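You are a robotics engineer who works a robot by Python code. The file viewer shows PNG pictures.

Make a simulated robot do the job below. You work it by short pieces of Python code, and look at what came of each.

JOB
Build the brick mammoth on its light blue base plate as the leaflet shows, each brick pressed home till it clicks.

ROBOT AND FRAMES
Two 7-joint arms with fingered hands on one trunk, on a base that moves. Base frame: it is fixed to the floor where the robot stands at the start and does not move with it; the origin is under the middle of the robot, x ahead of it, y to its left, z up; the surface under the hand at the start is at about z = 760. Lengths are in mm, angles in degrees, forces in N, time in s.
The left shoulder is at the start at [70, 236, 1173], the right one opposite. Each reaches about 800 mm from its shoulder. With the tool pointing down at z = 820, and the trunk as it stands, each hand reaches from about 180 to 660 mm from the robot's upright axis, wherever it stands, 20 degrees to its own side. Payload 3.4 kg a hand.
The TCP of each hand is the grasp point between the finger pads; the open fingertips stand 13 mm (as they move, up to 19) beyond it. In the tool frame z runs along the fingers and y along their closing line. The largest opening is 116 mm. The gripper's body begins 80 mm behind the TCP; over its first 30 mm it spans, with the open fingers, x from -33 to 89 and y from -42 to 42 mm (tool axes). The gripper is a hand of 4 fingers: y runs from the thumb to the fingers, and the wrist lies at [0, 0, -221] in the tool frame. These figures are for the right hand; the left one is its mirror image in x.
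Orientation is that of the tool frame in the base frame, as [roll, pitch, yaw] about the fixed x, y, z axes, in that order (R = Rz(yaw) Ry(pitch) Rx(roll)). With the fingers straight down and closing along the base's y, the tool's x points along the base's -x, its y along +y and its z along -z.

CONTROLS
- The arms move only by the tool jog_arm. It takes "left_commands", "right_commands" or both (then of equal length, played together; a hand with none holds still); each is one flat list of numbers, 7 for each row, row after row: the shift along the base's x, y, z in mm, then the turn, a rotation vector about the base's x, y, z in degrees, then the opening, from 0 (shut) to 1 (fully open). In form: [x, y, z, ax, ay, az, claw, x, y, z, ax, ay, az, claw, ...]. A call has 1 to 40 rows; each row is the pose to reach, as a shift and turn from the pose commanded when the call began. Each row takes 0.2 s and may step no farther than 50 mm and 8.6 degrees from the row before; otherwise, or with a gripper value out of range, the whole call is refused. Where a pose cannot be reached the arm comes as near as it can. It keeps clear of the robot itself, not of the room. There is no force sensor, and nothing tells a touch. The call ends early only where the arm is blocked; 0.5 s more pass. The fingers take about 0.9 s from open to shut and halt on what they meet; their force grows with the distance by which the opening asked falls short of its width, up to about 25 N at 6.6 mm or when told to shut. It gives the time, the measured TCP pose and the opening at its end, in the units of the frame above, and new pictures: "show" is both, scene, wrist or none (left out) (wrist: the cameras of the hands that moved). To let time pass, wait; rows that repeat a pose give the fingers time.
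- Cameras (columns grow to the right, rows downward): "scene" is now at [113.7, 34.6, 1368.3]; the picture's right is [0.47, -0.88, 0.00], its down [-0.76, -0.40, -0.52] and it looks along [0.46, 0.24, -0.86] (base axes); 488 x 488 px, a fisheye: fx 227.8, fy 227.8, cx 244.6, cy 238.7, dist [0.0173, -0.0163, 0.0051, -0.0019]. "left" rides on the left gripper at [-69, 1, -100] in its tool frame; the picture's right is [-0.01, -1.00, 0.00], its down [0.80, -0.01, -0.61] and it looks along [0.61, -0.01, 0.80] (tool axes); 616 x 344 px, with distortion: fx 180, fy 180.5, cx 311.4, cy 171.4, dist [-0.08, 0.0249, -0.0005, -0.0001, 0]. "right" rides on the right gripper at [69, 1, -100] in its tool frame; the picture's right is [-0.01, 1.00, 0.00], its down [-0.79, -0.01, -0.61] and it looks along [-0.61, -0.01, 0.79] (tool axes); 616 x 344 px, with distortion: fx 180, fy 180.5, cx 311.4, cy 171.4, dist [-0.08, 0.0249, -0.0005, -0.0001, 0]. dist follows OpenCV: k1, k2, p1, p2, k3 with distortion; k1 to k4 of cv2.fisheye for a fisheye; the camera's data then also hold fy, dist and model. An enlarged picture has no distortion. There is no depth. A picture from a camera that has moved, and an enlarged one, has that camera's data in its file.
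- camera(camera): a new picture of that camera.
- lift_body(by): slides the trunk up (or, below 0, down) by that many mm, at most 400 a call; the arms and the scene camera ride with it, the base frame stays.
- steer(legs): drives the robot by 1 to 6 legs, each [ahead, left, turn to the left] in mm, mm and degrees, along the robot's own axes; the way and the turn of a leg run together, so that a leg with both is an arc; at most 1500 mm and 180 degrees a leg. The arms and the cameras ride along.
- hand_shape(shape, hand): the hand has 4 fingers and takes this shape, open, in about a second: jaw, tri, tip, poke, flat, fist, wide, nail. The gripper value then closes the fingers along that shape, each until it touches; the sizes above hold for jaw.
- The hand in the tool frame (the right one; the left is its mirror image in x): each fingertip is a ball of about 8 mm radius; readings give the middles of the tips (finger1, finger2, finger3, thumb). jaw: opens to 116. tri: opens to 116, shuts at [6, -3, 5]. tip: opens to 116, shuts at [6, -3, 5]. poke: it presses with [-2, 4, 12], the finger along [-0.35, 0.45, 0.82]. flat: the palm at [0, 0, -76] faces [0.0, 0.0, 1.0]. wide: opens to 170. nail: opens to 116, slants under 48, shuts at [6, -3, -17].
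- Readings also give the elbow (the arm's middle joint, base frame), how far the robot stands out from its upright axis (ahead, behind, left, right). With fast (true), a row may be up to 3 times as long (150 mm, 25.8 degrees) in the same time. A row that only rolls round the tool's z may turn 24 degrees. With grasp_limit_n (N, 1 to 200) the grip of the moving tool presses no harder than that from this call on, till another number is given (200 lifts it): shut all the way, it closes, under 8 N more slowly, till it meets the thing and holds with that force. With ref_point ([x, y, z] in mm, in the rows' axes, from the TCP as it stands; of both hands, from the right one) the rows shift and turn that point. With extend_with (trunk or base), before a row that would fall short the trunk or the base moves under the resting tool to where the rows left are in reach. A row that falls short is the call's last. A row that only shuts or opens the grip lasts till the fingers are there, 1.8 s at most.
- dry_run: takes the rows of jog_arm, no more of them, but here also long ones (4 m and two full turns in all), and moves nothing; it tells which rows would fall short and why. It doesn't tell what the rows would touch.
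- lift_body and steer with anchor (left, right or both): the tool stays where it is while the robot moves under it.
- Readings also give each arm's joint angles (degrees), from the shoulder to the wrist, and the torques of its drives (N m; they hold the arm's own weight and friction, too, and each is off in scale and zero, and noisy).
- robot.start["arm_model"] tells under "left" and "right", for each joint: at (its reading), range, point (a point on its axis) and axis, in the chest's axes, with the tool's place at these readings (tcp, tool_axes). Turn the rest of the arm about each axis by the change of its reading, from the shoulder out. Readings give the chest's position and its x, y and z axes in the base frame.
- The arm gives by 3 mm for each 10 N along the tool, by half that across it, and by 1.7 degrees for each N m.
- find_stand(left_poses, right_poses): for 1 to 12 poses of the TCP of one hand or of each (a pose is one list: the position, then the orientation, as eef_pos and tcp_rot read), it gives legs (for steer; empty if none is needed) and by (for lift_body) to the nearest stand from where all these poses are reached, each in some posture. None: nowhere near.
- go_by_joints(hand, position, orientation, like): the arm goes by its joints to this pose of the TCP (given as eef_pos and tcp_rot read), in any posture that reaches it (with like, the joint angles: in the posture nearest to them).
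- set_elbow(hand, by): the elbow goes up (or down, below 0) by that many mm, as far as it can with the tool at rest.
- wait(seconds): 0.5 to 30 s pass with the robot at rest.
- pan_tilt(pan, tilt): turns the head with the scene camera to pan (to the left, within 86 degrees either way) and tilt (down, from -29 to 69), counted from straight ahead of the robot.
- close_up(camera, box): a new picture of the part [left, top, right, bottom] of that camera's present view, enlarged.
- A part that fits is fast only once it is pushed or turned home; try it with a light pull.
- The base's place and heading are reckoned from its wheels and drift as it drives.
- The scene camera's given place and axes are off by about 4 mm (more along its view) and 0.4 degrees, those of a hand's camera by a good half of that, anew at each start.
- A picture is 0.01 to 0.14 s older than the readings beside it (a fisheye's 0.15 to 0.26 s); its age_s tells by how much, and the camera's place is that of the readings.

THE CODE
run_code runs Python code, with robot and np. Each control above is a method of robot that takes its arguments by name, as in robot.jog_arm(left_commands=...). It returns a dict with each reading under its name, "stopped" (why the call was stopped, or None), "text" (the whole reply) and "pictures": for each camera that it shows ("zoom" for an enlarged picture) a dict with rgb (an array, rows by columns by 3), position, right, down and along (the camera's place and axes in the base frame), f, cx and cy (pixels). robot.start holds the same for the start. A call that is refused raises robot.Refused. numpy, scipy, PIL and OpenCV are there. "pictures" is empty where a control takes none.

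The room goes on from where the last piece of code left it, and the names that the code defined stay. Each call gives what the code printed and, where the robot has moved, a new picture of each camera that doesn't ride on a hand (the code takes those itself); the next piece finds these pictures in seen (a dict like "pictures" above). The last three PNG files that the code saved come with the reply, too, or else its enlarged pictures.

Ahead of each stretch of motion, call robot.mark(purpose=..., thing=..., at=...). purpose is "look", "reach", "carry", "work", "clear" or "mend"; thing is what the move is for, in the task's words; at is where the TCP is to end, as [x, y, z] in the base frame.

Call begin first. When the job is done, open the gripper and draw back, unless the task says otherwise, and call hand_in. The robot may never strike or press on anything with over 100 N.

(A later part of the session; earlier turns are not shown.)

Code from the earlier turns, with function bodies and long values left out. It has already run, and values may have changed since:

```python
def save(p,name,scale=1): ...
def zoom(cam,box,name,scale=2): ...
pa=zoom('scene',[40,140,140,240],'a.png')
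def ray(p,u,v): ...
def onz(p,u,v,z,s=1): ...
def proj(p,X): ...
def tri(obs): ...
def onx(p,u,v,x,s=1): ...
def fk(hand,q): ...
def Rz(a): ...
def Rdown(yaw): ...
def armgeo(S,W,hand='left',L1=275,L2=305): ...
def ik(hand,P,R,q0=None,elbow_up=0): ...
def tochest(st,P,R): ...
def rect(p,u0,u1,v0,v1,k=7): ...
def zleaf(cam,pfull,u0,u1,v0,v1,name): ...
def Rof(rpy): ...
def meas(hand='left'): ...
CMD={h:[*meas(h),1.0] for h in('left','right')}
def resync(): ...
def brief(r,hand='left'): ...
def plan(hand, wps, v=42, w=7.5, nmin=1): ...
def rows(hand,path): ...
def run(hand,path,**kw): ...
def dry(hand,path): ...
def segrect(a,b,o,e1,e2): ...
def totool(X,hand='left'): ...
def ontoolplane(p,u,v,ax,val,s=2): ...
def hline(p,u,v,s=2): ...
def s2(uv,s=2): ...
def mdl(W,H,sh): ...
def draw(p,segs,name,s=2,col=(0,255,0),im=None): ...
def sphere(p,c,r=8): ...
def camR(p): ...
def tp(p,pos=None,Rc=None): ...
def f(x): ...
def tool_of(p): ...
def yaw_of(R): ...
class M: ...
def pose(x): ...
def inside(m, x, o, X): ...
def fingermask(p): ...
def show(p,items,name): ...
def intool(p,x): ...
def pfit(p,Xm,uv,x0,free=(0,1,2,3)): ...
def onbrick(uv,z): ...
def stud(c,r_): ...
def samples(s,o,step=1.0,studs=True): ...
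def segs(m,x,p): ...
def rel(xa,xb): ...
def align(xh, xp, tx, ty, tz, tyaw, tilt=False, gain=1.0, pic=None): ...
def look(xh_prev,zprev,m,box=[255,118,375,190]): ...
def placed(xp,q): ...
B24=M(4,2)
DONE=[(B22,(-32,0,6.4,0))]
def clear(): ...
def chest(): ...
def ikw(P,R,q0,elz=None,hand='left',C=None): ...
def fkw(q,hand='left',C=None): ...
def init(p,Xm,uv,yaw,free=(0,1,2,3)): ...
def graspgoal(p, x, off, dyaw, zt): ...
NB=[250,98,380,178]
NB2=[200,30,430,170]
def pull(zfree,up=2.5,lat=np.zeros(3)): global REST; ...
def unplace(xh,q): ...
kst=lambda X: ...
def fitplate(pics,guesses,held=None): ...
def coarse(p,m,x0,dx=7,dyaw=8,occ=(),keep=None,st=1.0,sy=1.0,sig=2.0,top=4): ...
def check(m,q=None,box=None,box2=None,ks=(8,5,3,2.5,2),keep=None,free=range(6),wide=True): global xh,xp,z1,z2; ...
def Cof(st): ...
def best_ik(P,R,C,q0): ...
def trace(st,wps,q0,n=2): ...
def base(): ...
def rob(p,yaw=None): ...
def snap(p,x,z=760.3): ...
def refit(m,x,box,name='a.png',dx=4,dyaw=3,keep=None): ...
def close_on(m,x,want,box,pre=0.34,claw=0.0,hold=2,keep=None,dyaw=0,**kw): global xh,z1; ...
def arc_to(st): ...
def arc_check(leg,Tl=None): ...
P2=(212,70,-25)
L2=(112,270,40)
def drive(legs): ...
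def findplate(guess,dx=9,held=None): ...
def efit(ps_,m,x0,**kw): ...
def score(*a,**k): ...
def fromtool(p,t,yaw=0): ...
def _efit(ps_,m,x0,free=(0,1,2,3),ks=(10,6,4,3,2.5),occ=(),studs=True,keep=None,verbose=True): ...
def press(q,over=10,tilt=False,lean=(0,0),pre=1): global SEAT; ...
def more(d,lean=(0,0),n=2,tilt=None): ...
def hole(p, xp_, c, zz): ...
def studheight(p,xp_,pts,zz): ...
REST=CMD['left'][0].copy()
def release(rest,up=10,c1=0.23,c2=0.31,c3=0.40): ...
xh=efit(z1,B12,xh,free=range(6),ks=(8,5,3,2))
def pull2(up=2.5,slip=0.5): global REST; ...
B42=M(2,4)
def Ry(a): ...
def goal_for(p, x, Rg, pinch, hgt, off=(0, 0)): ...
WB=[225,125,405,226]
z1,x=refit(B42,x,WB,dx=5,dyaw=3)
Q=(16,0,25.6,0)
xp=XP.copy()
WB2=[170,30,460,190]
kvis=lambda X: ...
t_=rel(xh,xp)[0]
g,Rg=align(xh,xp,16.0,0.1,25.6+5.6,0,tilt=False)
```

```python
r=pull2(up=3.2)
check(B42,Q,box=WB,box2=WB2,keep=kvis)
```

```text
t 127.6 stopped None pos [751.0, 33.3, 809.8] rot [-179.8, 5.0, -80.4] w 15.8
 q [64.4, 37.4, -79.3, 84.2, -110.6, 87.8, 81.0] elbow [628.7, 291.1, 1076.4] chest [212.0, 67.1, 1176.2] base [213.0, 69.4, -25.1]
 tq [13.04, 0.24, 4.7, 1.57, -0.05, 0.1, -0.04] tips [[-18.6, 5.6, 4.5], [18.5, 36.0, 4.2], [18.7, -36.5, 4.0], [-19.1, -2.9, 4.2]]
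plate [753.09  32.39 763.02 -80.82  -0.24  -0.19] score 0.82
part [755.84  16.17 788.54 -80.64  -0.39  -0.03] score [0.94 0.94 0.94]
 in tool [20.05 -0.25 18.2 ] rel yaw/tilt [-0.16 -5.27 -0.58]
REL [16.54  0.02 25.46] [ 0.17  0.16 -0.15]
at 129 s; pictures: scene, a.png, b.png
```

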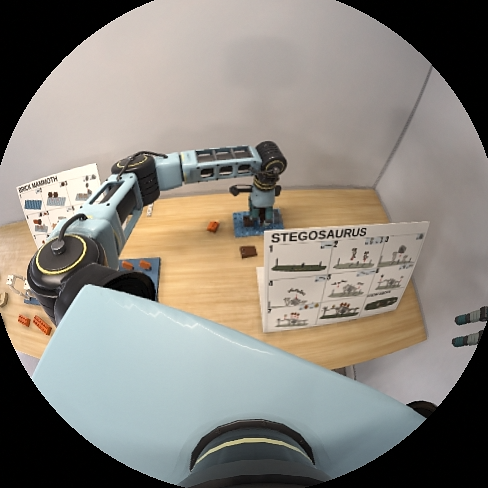

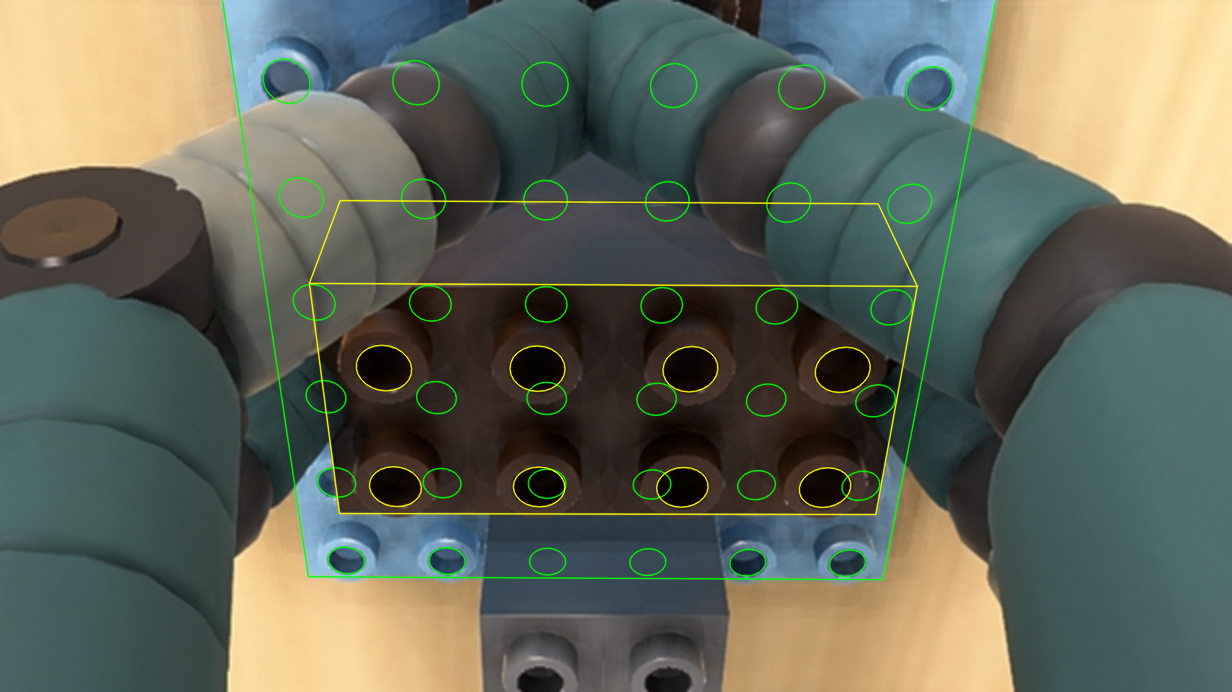

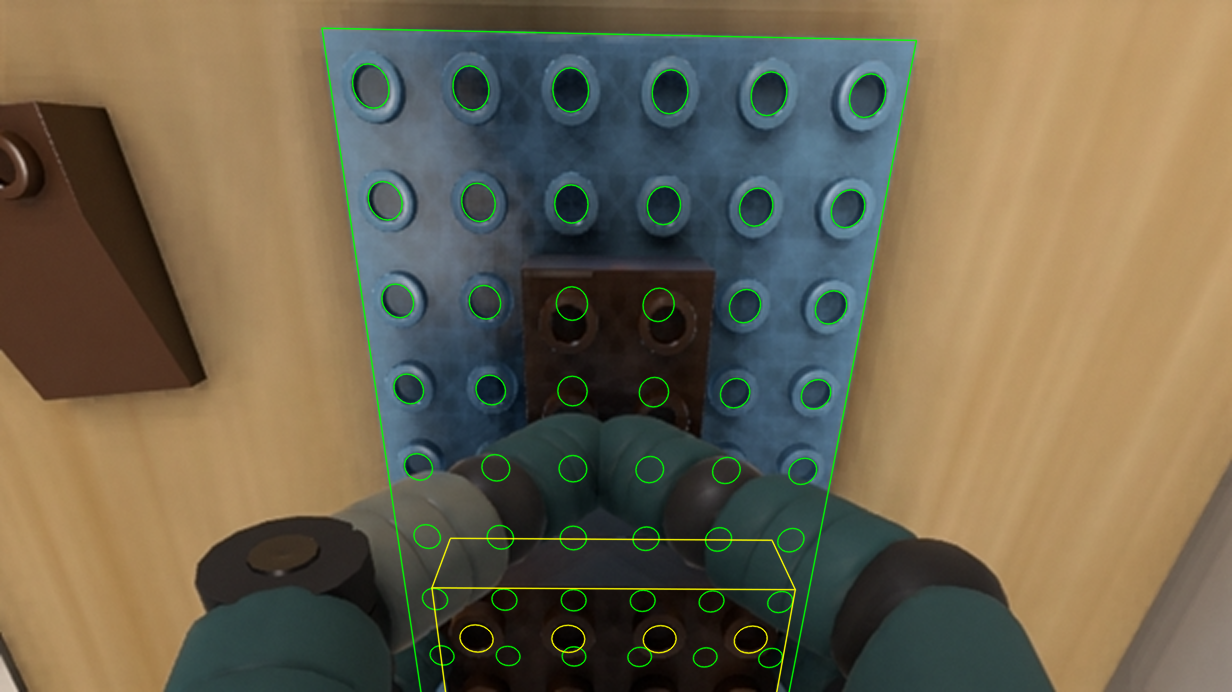

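```python
robot.mark(purpose='clear',thing='brown 2x4 brick (shoulders)',at=[751,34,840])
Rg=CMD['left'][1]
r=run('left',[(REST,Rg,0.),(REST,Rg,0.5),(REST,Rg,0.70),(REST+[0,0,8],Rg,0.72),(REST+[0,0,28],Rg,0.72)])
check(B42,Q,box=[225,90,405,191],box2=WB2)
DONE.append((B42,Q));XP=xp.copy()
```

```text
t 131.2 stopped None pos [751.3, 34.6, 832.9] rot [-179.7, 5.0, -80.4] w 83.5
 q [66.2, 38.5, -78.1, 86.6, -109.3, 90.6, 81.8] elbow [631.2, 294.1, 1087.3] chest [212.0, 67.1, 1176.3] base [213.0, 69.4, -25.1]
 tq [12.58, 0.5, 4.72, 2.25, 0.0, 0.08, 0.05] tips [[-18.8, 49.4, 5.3], [19.2, 50.4, 5.4], [18.9, -49.3, 5.0], [-18.8, -50.0, 5.1]]
plate [751.78  30.61 761.06 -80.77  -0.13   0.32] score 0.97
part [754.64  14.32 786.23 -80.55  -0.11   0.04] score [0.46 0.66 0.93]
 in tool [22.87  0.42 45.09] rel yaw/tilt [-0.1  -5.05 -0.33]
REL [16.39  0.15 25.26] [ 0.23 -0.28  0.02]
at 131 s; pictures: scene, a.png, b.png
```

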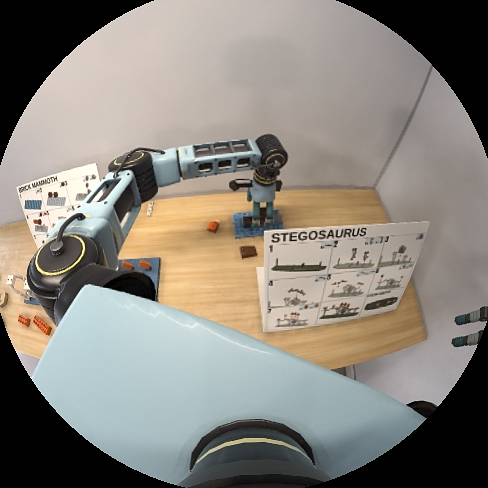

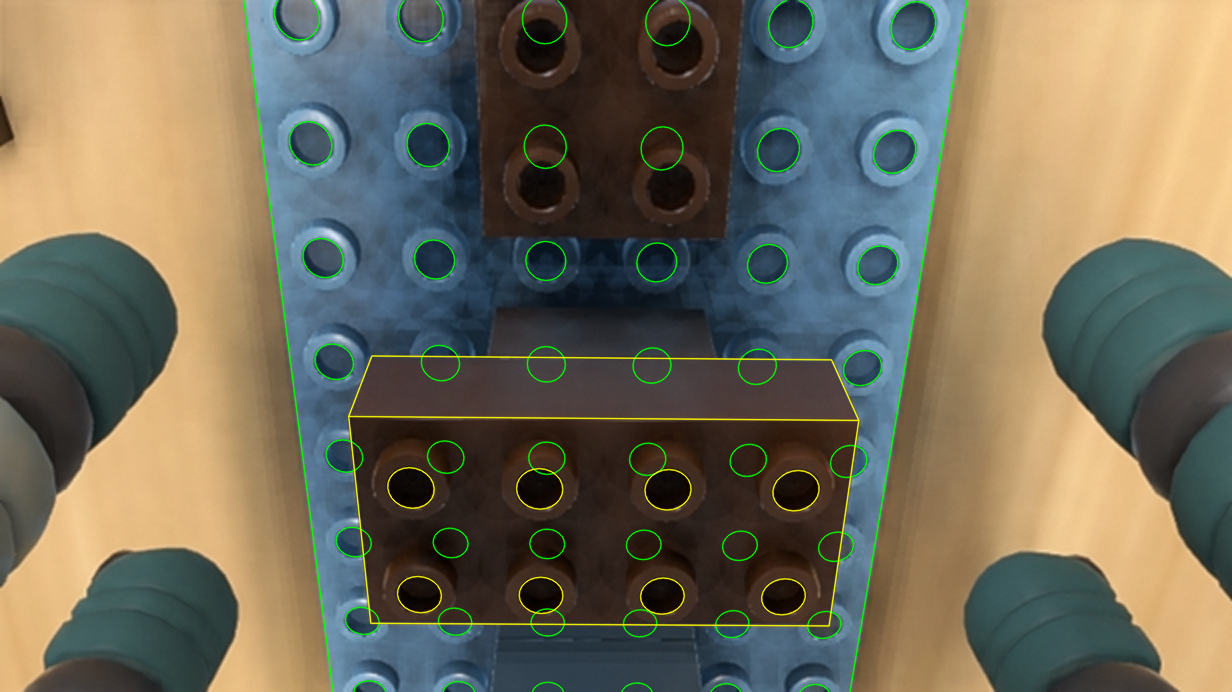

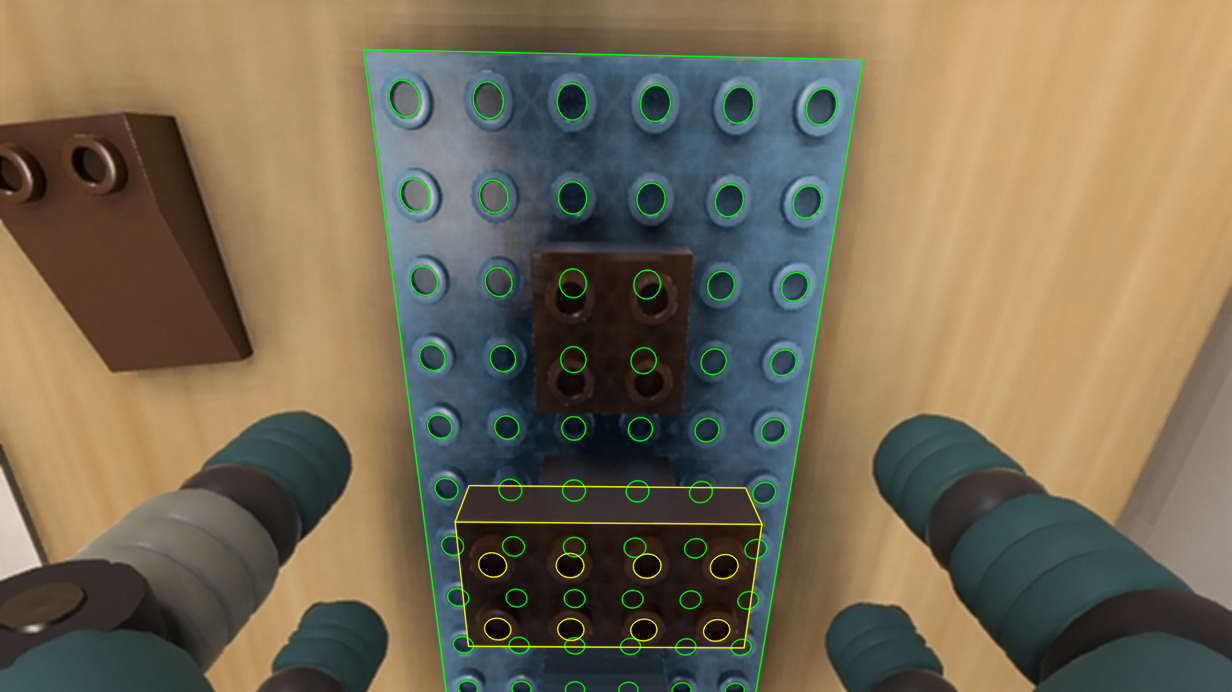

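```python
robot.mark(purpose='reach',thing='orange 2x4 brick',at=[290,882,778])
g=CMD['left'][0].copy();Tp,TR=rob((400,240,930),-105)
path=plan('left',[((g+Tp)/2+[4,-4,8],Rdown(-104)@Ry(-2),0.55),(Tp,TR,0.42)],w=8)
r=run('left',path)
leg=arc_to(L2);arc_check(leg)
r=drive([leg])
ps=r['pictures']['scene'];c=proj(ps,[[350,880,820]])[0];print(c)
zs=zoom('scene',[int(c[0])-45,int(c[1])-41,int(c[0])+37,int(c[1])+41],'a.png')
plf=robot.camera(camera='left')['pictures']['left']; save(plf,'l.png',2)
print(onz(pa,[712,797,845,765],[540,560,515,490],775,2))
```

```text
t 133.2 stopped None pos [674.9, 114.7, 930.4] rot [-179.6, 0.0, -130.2] w 49.1
 q [70.0, 65.8, -72.9, 122.5, -97.8, 93.0, 40.3] elbow [594.9, 413.2, 1140.2] chest [212.7, 67.7, 1177.6] base [213.0, 69.4, -25.1]
 tq [8.6, 1.87, 4.87, 1.29, -0.02, 0.04, -0.02] tips [[-19.2, 31.8, 4.2], [18.8, 32.4, 4.4], [19.3, -32.3, 5.0], [-19.2, -32.4, 4.3]]
min: column, hand-mam, cam-mam, hand-steg, cam-steg, right-steg, relbow-wall [ 46. 128. 112. 152. 230.  77. 192.]
t 136.8 stopped None pos [270.5, 715.2, 930.8] rot [-179.8, 0.0, -65.9] w 49.1
 q [70.0, 65.8, -72.9, 122.5, -97.7, 93.1, 40.3] elbow [-33.4, 770.6, 1139.5] chest [112.2, 276.2, 1178.1] base [110.7, 277.0, 39.0]
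 tq [8.67, 1.5, 4.78, 0.92, -0.08, -0.12, -0.03] tips [[-19.2, 31.8, 4.2], [18.8, 32.4, 4.4], [19.3, -32.3, 5.0], [-19.2, -32.4, 4.3]]
[232.7  187.42]
[[386.17 870.34 775.  ]
 [401.08 797.23 775.  ]
 [453.39 801.48 775.  ]
 [444.64 877.87 775.  ]]
at 137 s; pictures: scene, a.png, l.png
```

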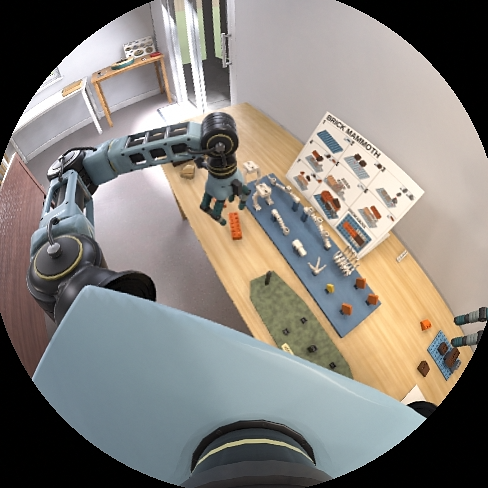

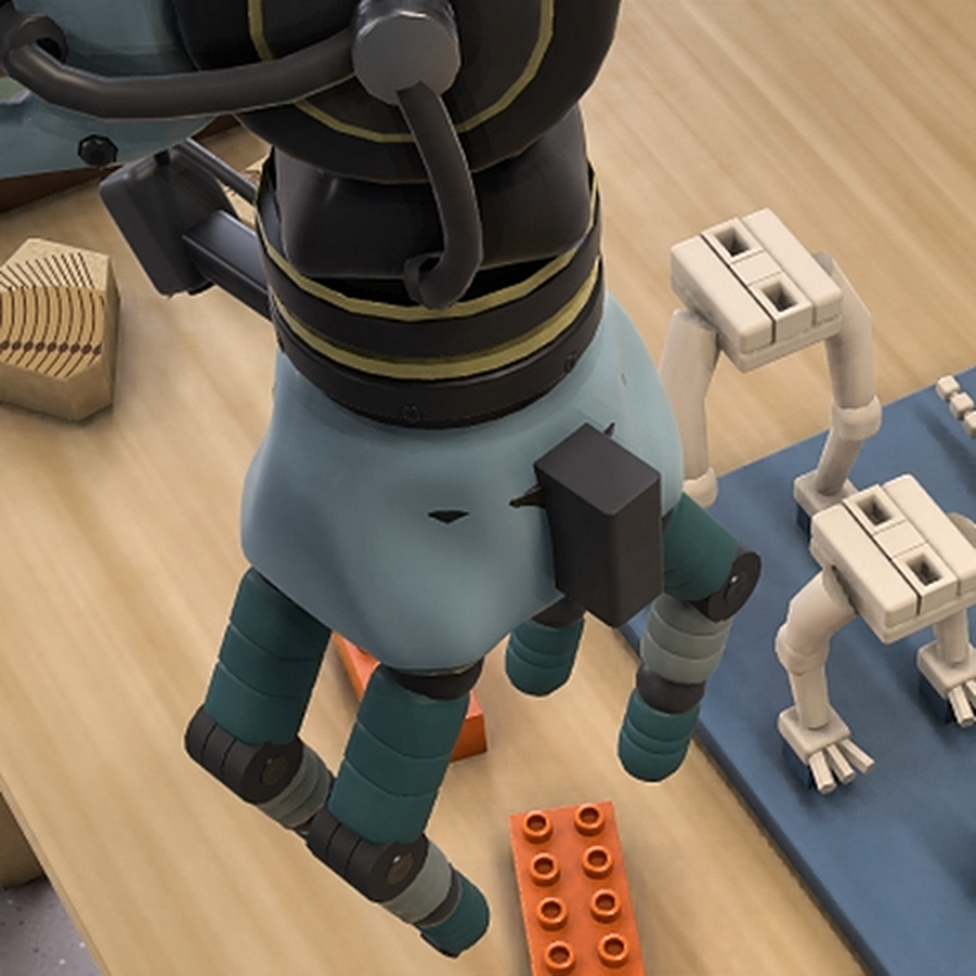

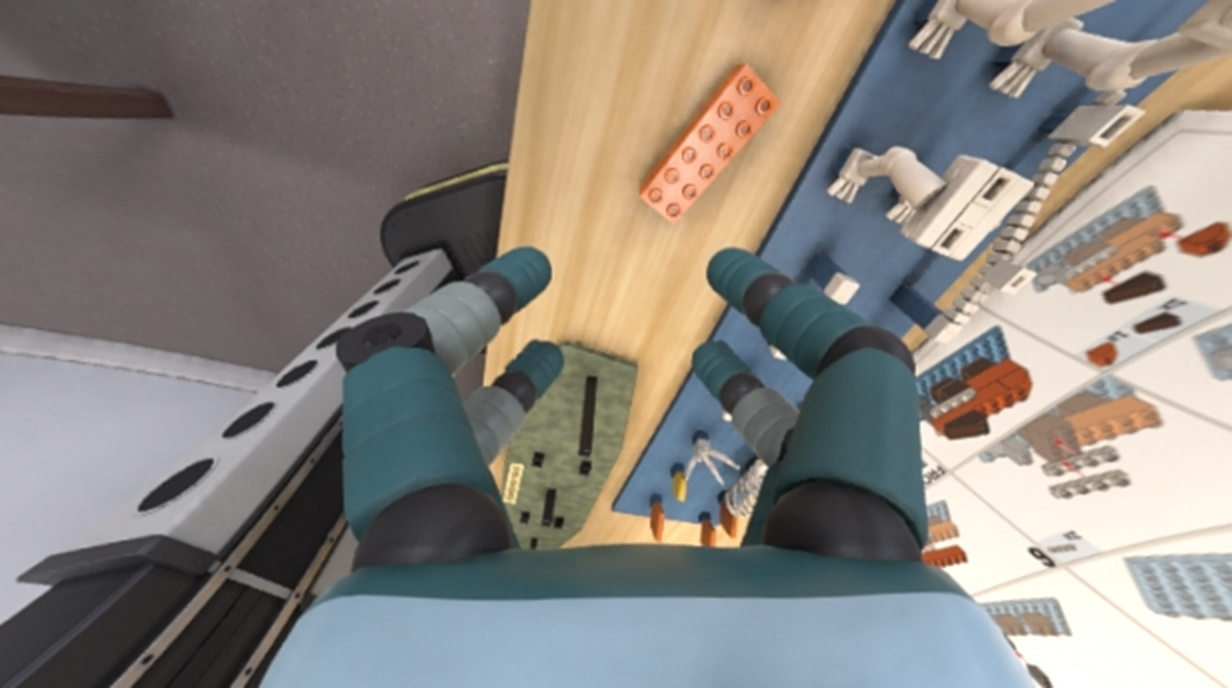

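```python
print(tri([(pa,680,495,2),(zs,700,490,2)]),tri([(pa,622,420,2),(zs,695,325,2)]),tri([(pa,592,390,2),(zs,671,247,2)]))
print('o24 corner scene',onz(zs,[486],[752],760,2),onz(pa,[668],[632],760,2),'o26 scene',onz(zs,[537,589],[823,818],783.5,2).mean(0),'hand',onz(plf,[745,764],[85,105],783.5,2).mean(0))
print('foot hand',onz(plf,[930],[45],778,2))
```

```text
(array([399.77, 892.6 , 801.51]), [3.3, 3.3]) (array([402.51, 899.61, 861.8 ]), [1.8, 1.8]) (array([402.98, 914.71, 879.15]), [0.1, 0.1])
o24 corner scene [313.39 853.16 760.  ] [310.88 843.85 760.  ] o26 scene [320.14 801.47 783.5 ] hand [314.26 801.73 783.5 ]
foot hand [391.33 864.83 778.  ]
at 137 s; pictures: none, as the robot has not moved
```

```python
x=np.array([292.2,884.7,760.3,-90.6,0,0])
Rg=Rdown(x[3]);g=goal_for(plf,x,Rg,(0,0.5,4.6),14.5);print(g)
path=plan('left',[(g+[-8,-25,75],Rg,0.45),(g+[0,0,30],Rg,None),(g,None,None)],v=40,w=8)
dry('left',path)
r=run('left',path)
LB=[235,88,395,198]
z1,x=refit(B24,x,LB,dx=6,dyaw=4)
```

```text
[290.6  886.52 781.37]
7 rows: every row is in reach
left fingertips at the last pose, as now bent (base frame): [[258.0, 906.0, 777.0], [258.0, 868.0, 777.0], [322.0, 867.0, 776.0], [323.0, 905.0, 777.0]]
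t 138.7 stopped None pos [289.4, 884.5, 781.5] rot [-180.0, 0.1, -90.4] w 51.9
 q [61.0, 52.2, -77.4, 72.6, -103.8, 74.5, -19.2] elbow [20.9, 764.0, 1091.3] chest [112.6, 276.6, 1178.1] base [110.7, 277.0, 39.0]
 tq [11.07, 2.47, 4.31, 1.18, -0.13, -0.19, 0.04] tips [[-19.4, 33.6, 3.7], [19.1, 33.9, 4.0], [19.6, -34.0, 3.9], [-18.5, -34.0, 4.3]]
part [294.01 885.53 760.71 -91.56   0.     0.  ] [0.94 0.94 0.94]
 in tool [-1.05 -1.94 20.67] rel yaw/tilt [-1.04 -0.1  -0.05]
at 139 s; pictures: scene, a.png
```

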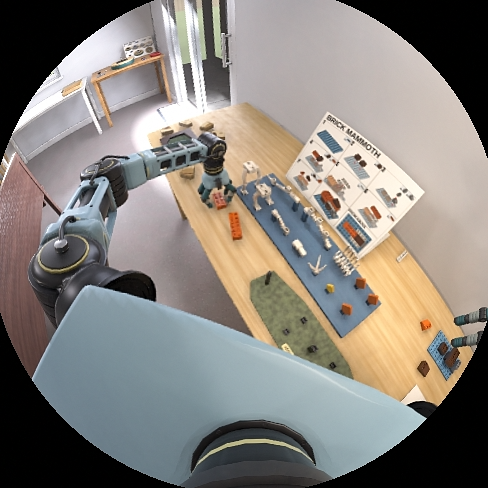

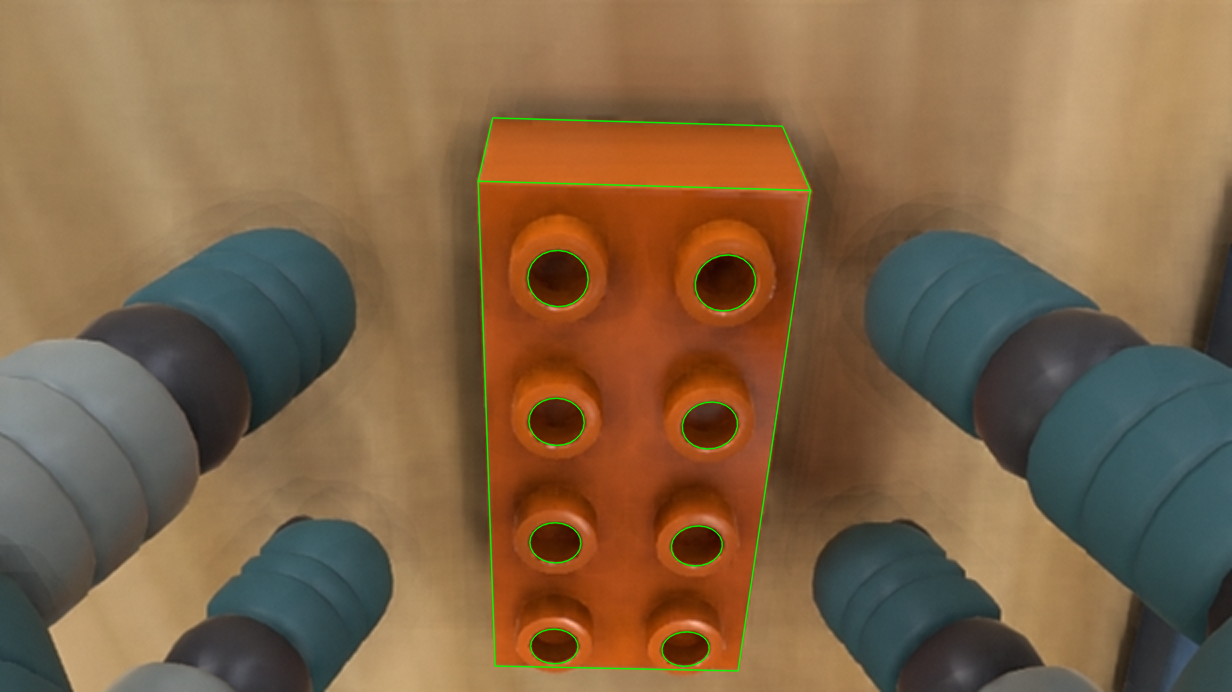

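```python
LB=[235,94,395,208]
close_on(B24,x,(0.5,0.4,17.3),LB,pre=0.36,hold=2)
```

```text
centre by [ 2.36  1.54 -3.36]
t 140.6 stopped None pos [293.5, 887.3, 778.1] rot [180.0, 0.0, -91.4] w 27.2
 q [60.9, 51.1, -77.6, 70.8, -103.9, 74.1, -20.9] elbow [24.2, 764.2, 1086.0] chest [112.7, 276.6, 1178.1] base [110.7, 277.0, 39.0]
 tq [11.22, 3.16, 4.37, 1.2, -0.07, -0.09, -0.01] tips [[-18.3, 22.7, 4.1], [19.4, 22.6, 4.2], [18.5, -18.8, 3.7], [-19.1, -17.9, 3.5]]
part [292.33 885.99 761.54 -89.71   1.11   0.62] [0.99 0.99 0.99 0.99 0.99 0.99]
 in tool [ 1.26  1.65 15.96] rel yaw/tilt [1.78 0.58 1.16]
at 141 s; pictures: scene, a.png
```

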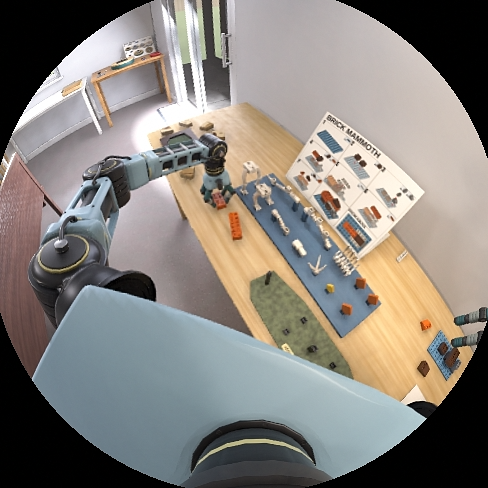

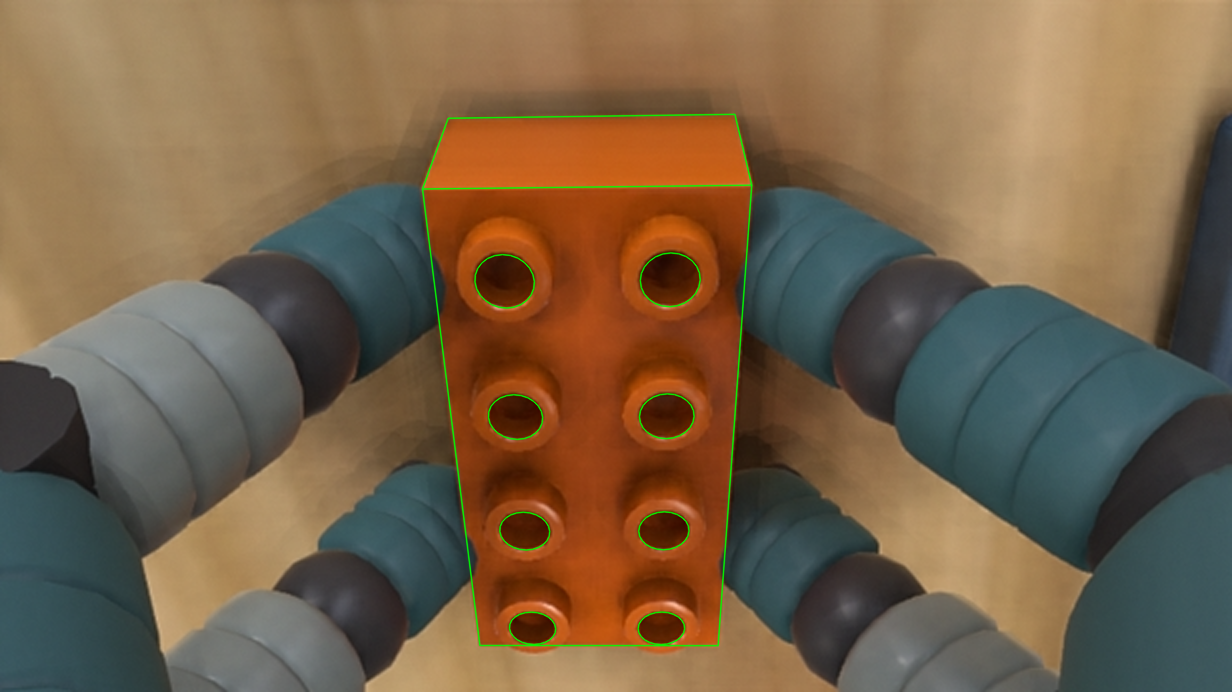

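```python
robot.mark(purpose='carry',thing='orange 2x4 brick (body)',at=[747,62,803])
g0,R0,_=CMD['left'];g0=g0.copy();Tp,TR=rob((400,240,930),-100)
path=plan('left',[(g0+[0,0,28],None,None),(g0+[-12,-50,110],Rdown(-80),None),(Tp,TR,None)],w=8,v=40)
r=run('left',path)
leg=arc_to(P2);arc_check(leg)
r=drive([leg])
z1,xh=look(xh,z1,B24,LB);xh=efit(z1,B24,xh,free=range(6),ks=(16,8,5,3,2));intool(z1,xh);show(z1,[(B24,xh)],'a.png')
xp=findplate(XP,held=(B24,xh))
```

```text
t 142.8 stopped None pos [269.4, 715.0, 930.0] rot [-179.9, 0.0, -61.1] w 27.5
 q [70.7, 65.8, -73.3, 122.4, -97.3, 93.1, 45.0] elbow [-32.3, 770.4, 1138.6] chest [111.6, 275.9, 1175.4] base [110.7, 277.0, 39.0]
 tq [9.17, 0.71, 4.63, 1.07, -0.06, 0.0, -0.07] tips [[-18.3, 22.7, 4.1], [19.4, 22.6, 4.2], [18.5, -18.8, 3.7], [-19.1, -17.9, 3.5]]
min: column, hand-mam, cam-mam, hand-steg, cam-steg, right-steg, relbow-wall [ 47. 125. 113. 155. 233.  79. 187.]
t 146.1 stopped None pos [677.9, 122.4, 929.2] rot [-179.9, -0.1, -124.5] w 27.5
 q [70.6, 65.7, -73.4, 122.2, -97.3, 93.1, 45.0] elbow [591.0, 417.6, 1140.3] chest [214.3, 66.7, 1176.3] base [215.6, 64.0, -24.2]
 tq [8.21, 0.82, 4.59, 0.93, -0.06, -0.08, -0.03] tips [[-18.8, 21.5, 4.5], [19.3, 21.0, 4.3], [18.5, -18.8, 3.7], [-19.1, -17.9, 3.5]]
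fit [ 676.91  119.42  912.16 -122.79    1.13    0.23] n 335 mad 0.25
 in tool [ 1.19  1.36 15.84] rel yaw/tilt [1.78 0.34 0.99]
plate [752.68  26.26 759.36 -80.99   0.     0.  ] score 0.97
at 146 s; pictures: scene, a.png, b.png
```

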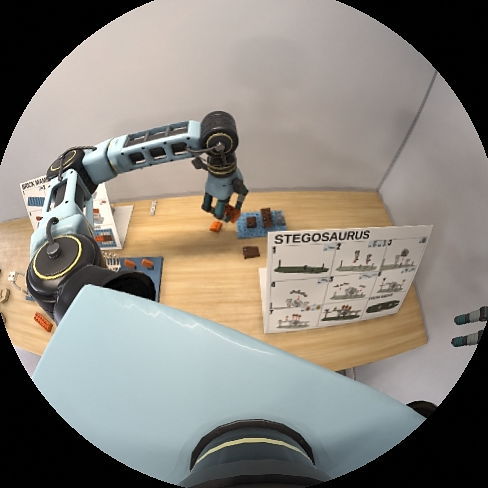

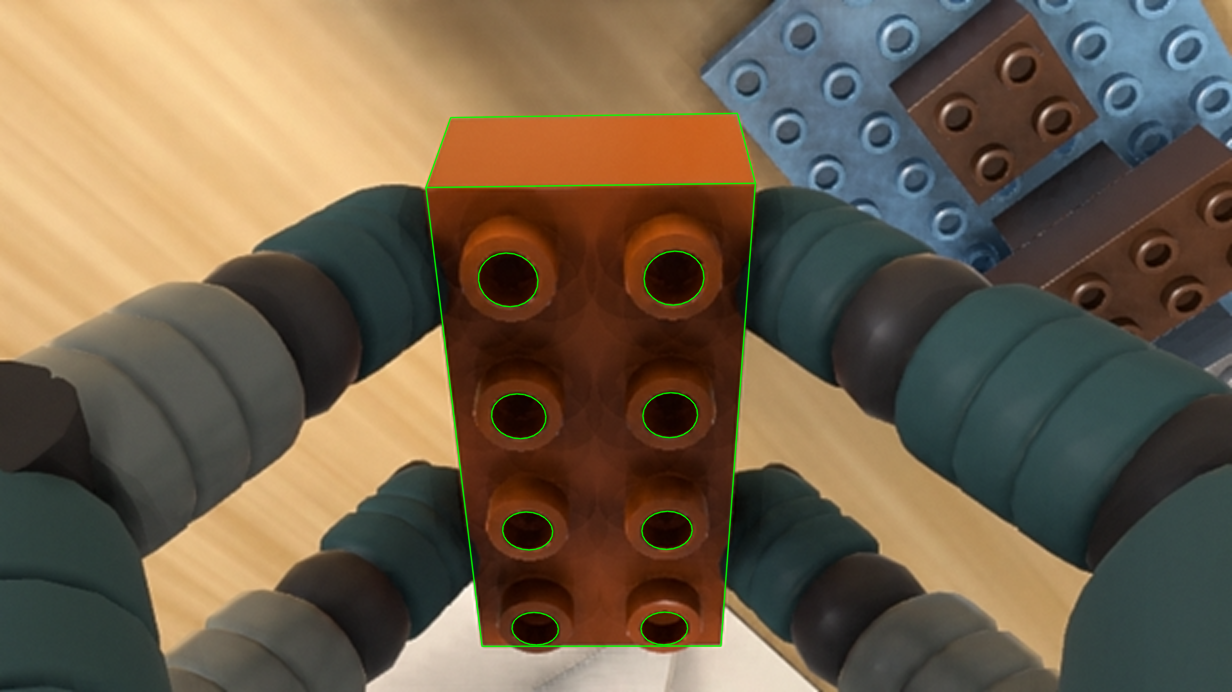

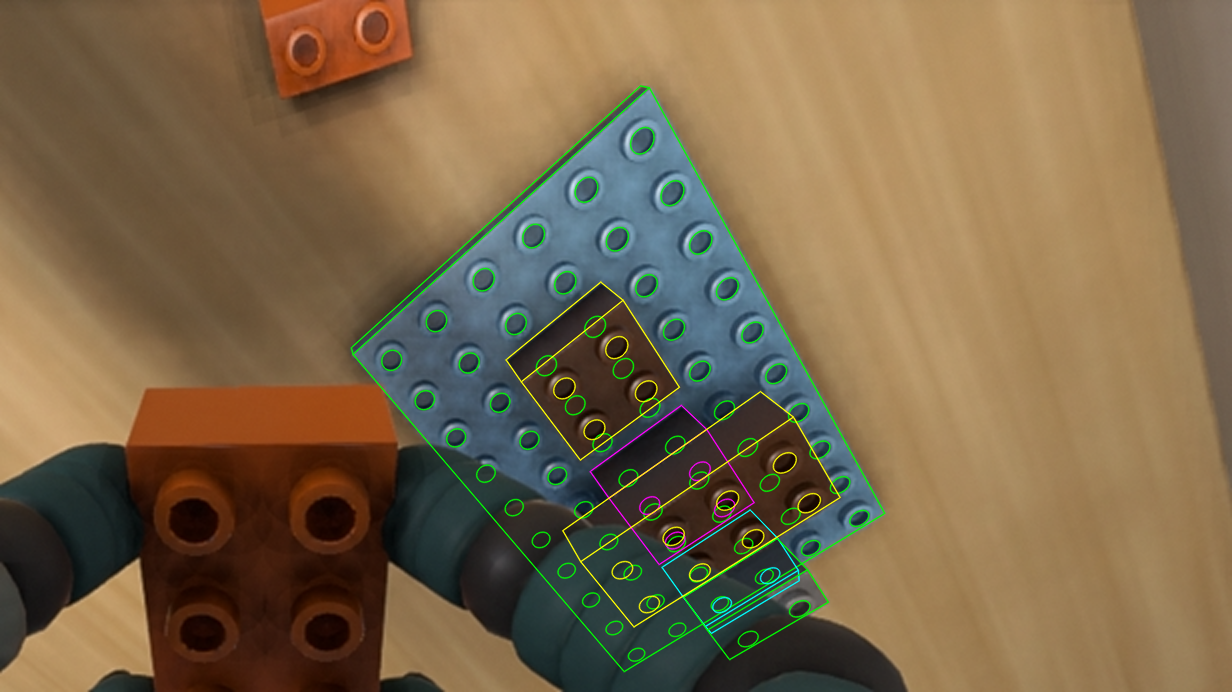

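```python
import inspect
p=robot.camera(camera='scene')['pictures']['scene'];save(p,'s.png') if True else None
p=robot.camera(camera='left')['pictures']['left'];save(p,'l.png')
g,Rg=align(xh,xp,-35,0,34,0,tilt=True);print(g,yaw_of(Rg),Rg)
print(LB,WB,WB2,NB,NB2)
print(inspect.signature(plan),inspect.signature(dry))
```

```text
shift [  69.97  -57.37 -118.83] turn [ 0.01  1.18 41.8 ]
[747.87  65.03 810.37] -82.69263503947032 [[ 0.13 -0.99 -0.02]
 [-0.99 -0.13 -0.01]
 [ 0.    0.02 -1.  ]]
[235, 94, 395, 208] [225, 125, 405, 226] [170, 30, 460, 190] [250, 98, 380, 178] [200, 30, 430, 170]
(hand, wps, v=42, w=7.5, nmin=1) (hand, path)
at 146 s; pictures: s.png, l.png
```

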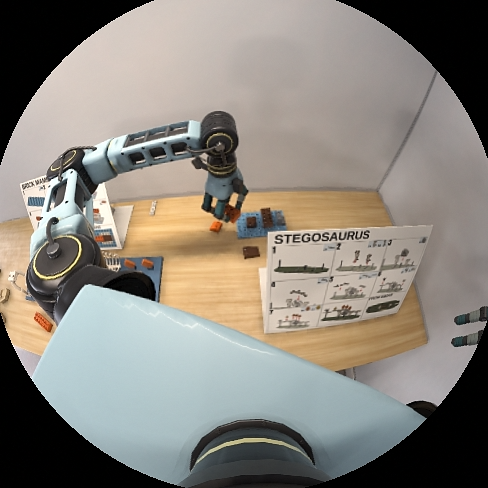

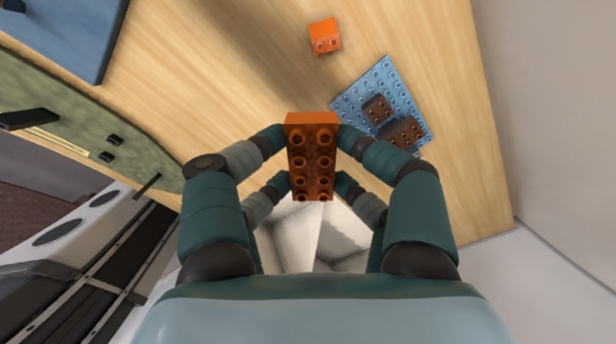

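```python
Q=(-32,0,25.6,0)
g,Rg=align(xh,xp,-36,0,34.5,0,tilt=True)
robot.mark(purpose='carry',thing='orange 2x4 brick',at=[float(v) for v in g])
path=plan('left',[(g+[-6,8,40],Rg,0.),(g,Rg,0.)],v=34)
dry('left',path);run('left',path)
check(B24,(-36,0,34.5,0),box=LB,box2=WB2)
```

```text
shift [  69.82  -56.38 -118.33] turn [ 0.01  1.18 41.8 ]
8 rows: every row is in reach
left fingertips at the last pose, as now bent (base frame): [[723.0, 81.0, 807.0], [729.0, 44.0, 807.0], [768.0, 49.0, 807.0], [763.0, 86.0, 807.0]]
t 148.3 stopped None pos [747.8, 65.2, 809.1] rot [179.1, -0.2, -82.7] w 27.5
 q [61.9, 46.2, -77.8, 92.1, -108.7, 82.3, 76.6] elbow [619.1, 337.8, 1081.8] chest [214.5, 65.3, 1175.6] base [215.7, 64.1, -24.2]
 tq [10.76, 1.92, 4.65, 1.95, -0.11, -0.12, 0.0] tips [[-18.8, 21.5, 4.5], [19.3, 21.0, 4.3], [18.5, -18.8, 3.7], [-19.1, -17.9, 3.5]]
plate [752.39  27.34 759.72 -81.11   0.03   0.38] score 0.85
part [747.42  62.94 793.01 -81.16  -0.12   0.05] score [0.99 0.99 0.  ]
 in tool [ 1.14  1.38 15.67] rel yaw/tilt [1.75 0.19 0.74]
REL [-36.16   0.61  33.05] [-0.05 -0.33 -0.16]
at 148 s; pictures: scene, a.png, b.png
```

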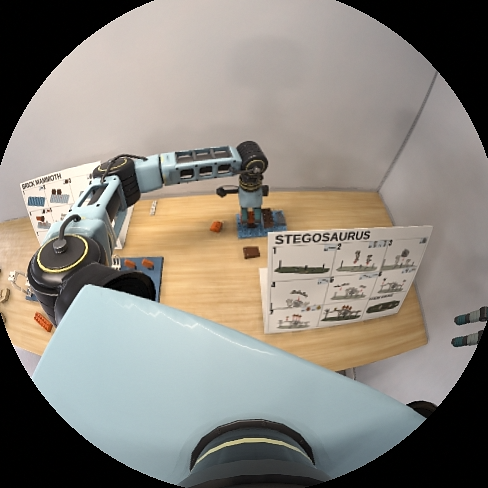

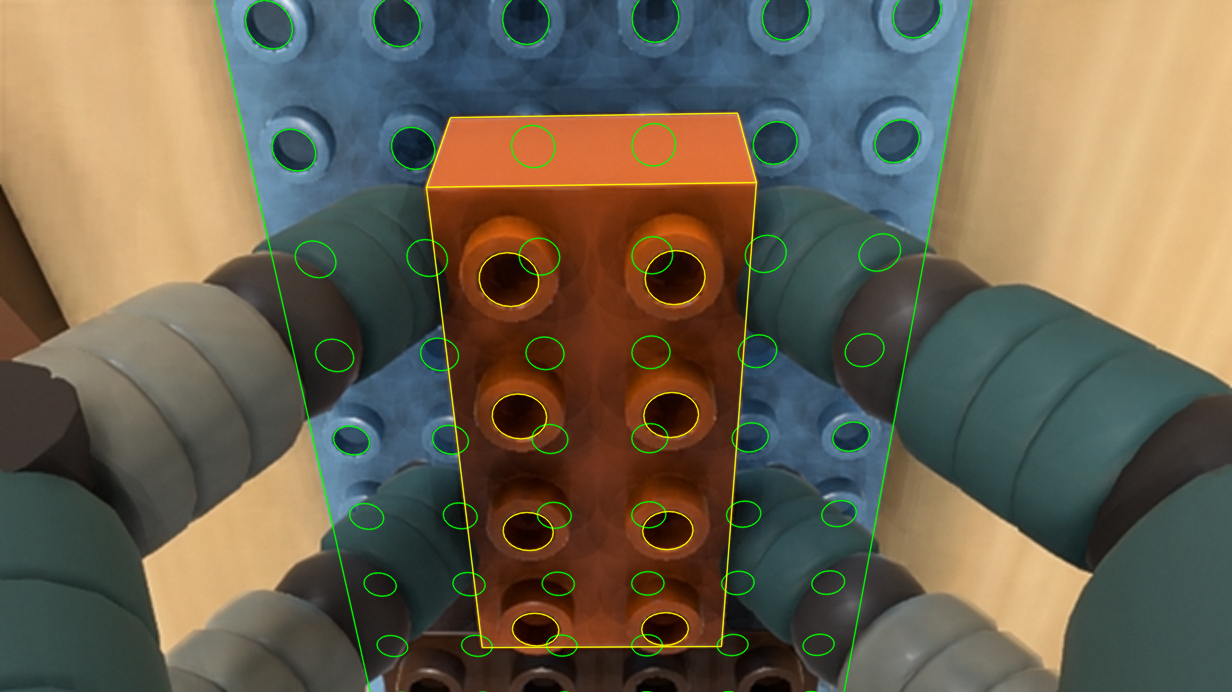

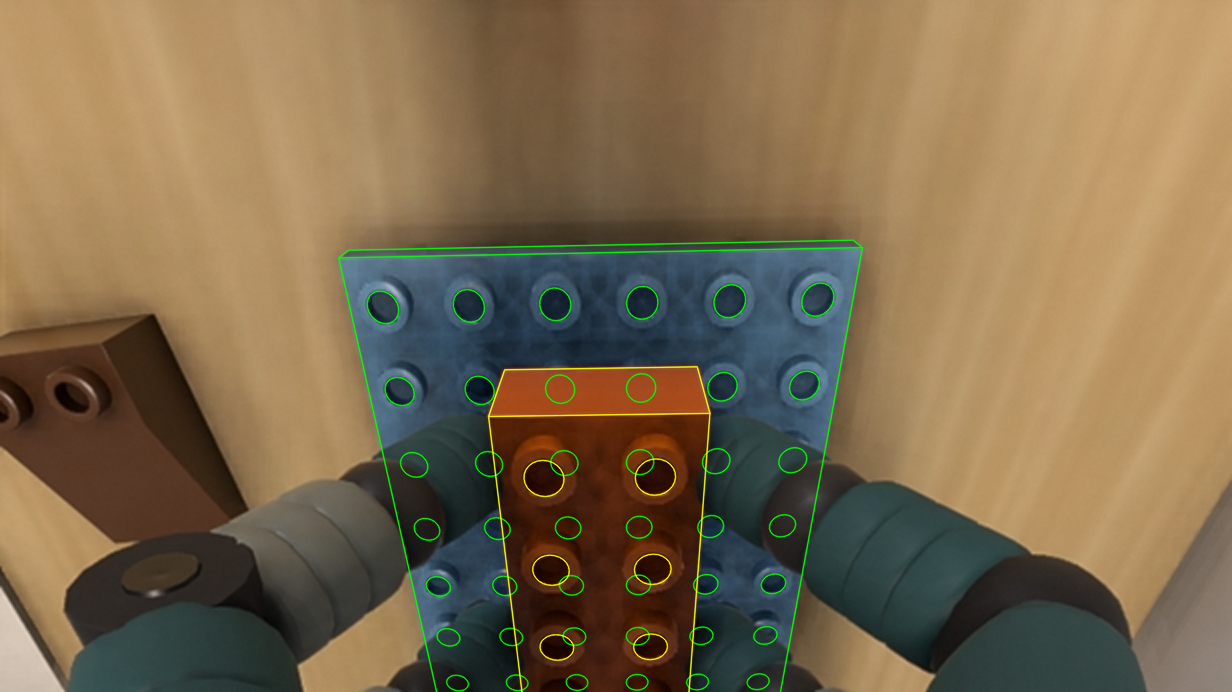

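```python
g,Rg=align(xh,xp,-32.1,0,31.9,0)
robot.mark(purpose='carry',thing='orange 2x4 brick',at=[float(v) for v in g])
c0=CMD['left'][0]
run('left',[(c0+(g-c0)*.6,Rg,0.),(g,Rg,0.)])
check(B24,(-32.1,0,31.9,0),box=LB,box2=WB2)
```

```text
shift [ 0.02 -4.1  -1.18] turn [0.   0.   0.04]
t 149.3 stopped None pos [747.9, 60.5, 809.8] rot [179.2, -0.2, -82.8] w 27.4
 q [62.0, 45.3, -77.9, 91.4, -108.9, 82.3, 76.8] elbow [619.0, 337.4, 1080.9] chest [214.6, 65.2, 1175.6] base [215.7, 64.1, -24.2]
 tq [11.49, 1.84, 4.97, 2.17, -0.09, -0.05, 0.05] tips [[-18.8, 21.5, 4.5], [19.3, 21.0, 4.3], [18.5, -20.6, 3.3], [-17.5, -19.4, 3.8]]
plate [752.16  26.91 760.73 -81.01   0.11   0.21] score 0.86
part [747.98  58.02 792.7  -81.65  -0.66   0.01] score [0.99 0.99 0.64]
 in tool [ 1.31  1.21 15.73] rel yaw/tilt [1.21 0.26 0.07]
REL [-31.5    0.8   31.85] [-0.64 -0.19 -0.77]
at 149 s; pictures: scene, a.png, b.png
```

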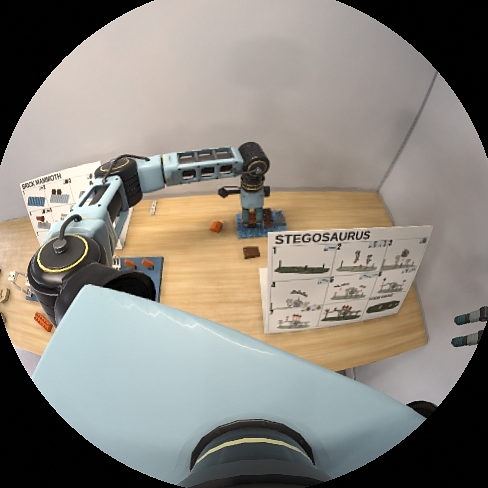

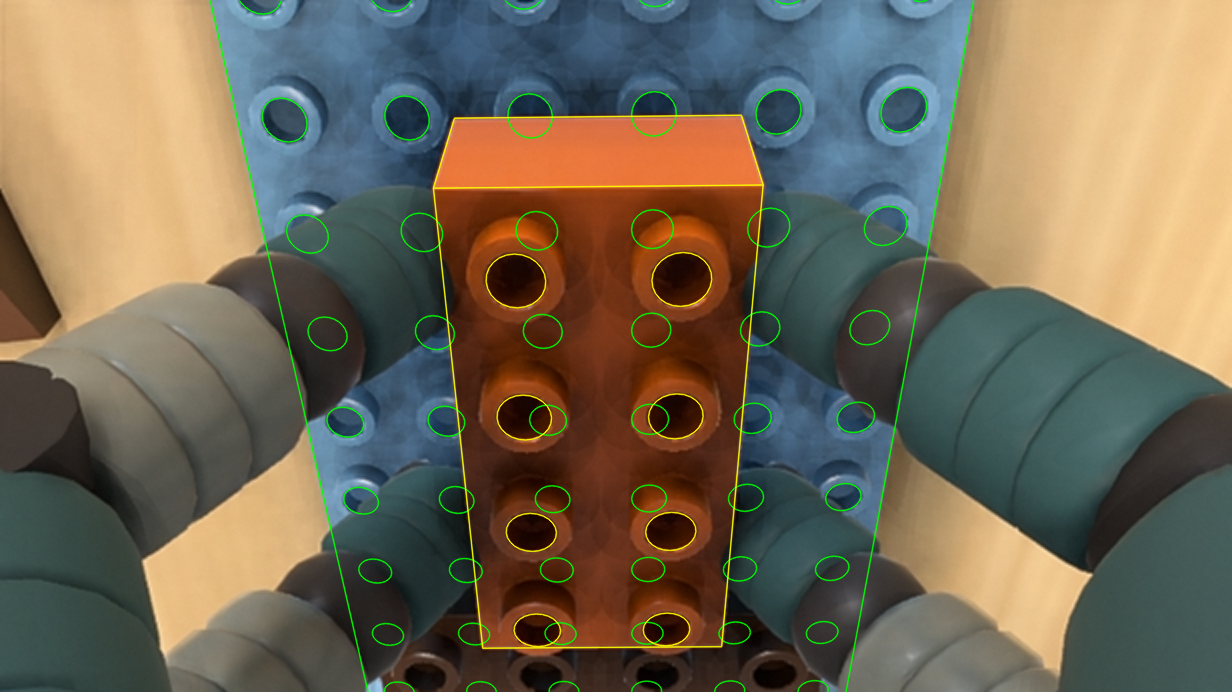

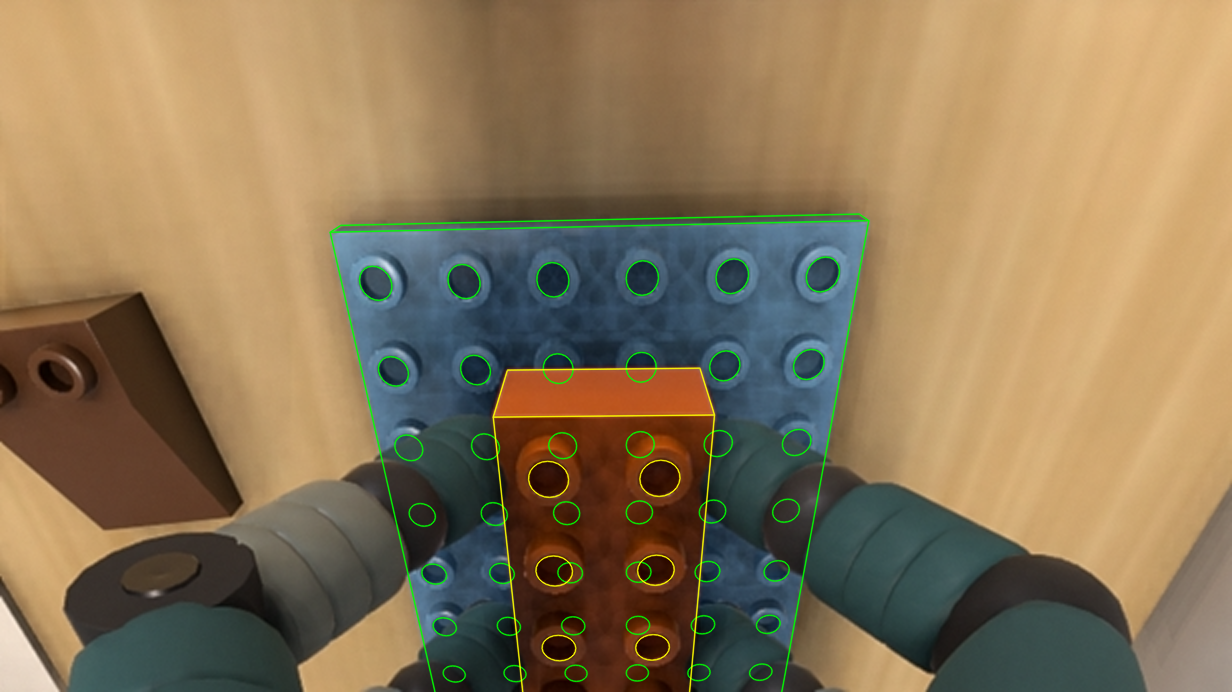

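```python
robot.mark(purpose='work',thing='orange 2x4 brick (press home)',at=[float(v) for v in CMD['left'][0]-[0,0,6.3]])
press((-32,0,25.6,0),over=12)
check(B24,Q,box=LB,box2=WB2)
```

```text
shift [-0.87  0.41 -6.25] turn [0.   0.   0.64]
t 151.2 stopped None pos [746.9, 60.6, 799.7] rot [179.2, -0.4, -82.1] w 28.8
 q [61.1, 44.8, -78.1, 90.1, -109.3, 81.1, 76.7] elbow [616.4, 332.1, 1078.3] chest [211.3, 65.3, 1176.2] base [215.7, 64.1, -24.2]
 tq [2.85, 1.22, -1.2, 0.28, -0.14, -0.35, -0.06] tips [[-18.8, 21.5, 4.5], [19.3, 21.0, 4.3], [18.3, -19.1, 4.2], [-17.4, -18.2, 3.1]]
cmd [746.87  62.33 791.44] seat [746.87  62.33 803.44]
plate [751.78  27.97 759.79 -80.81  -0.08   0.35] score 0.85
part [746.82  59.18 785.42 -80.92  -0.11   0.13] score [0.99 0.99 0.63]
 in tool [ 1.24  1.29 14.71] rel yaw/tilt [1.24 0.48 0.76]
REL [-31.76   0.05  25.44] [-0.11 -0.22 -0.03]
at 151 s; pictures: scene, a.png, b.png
```

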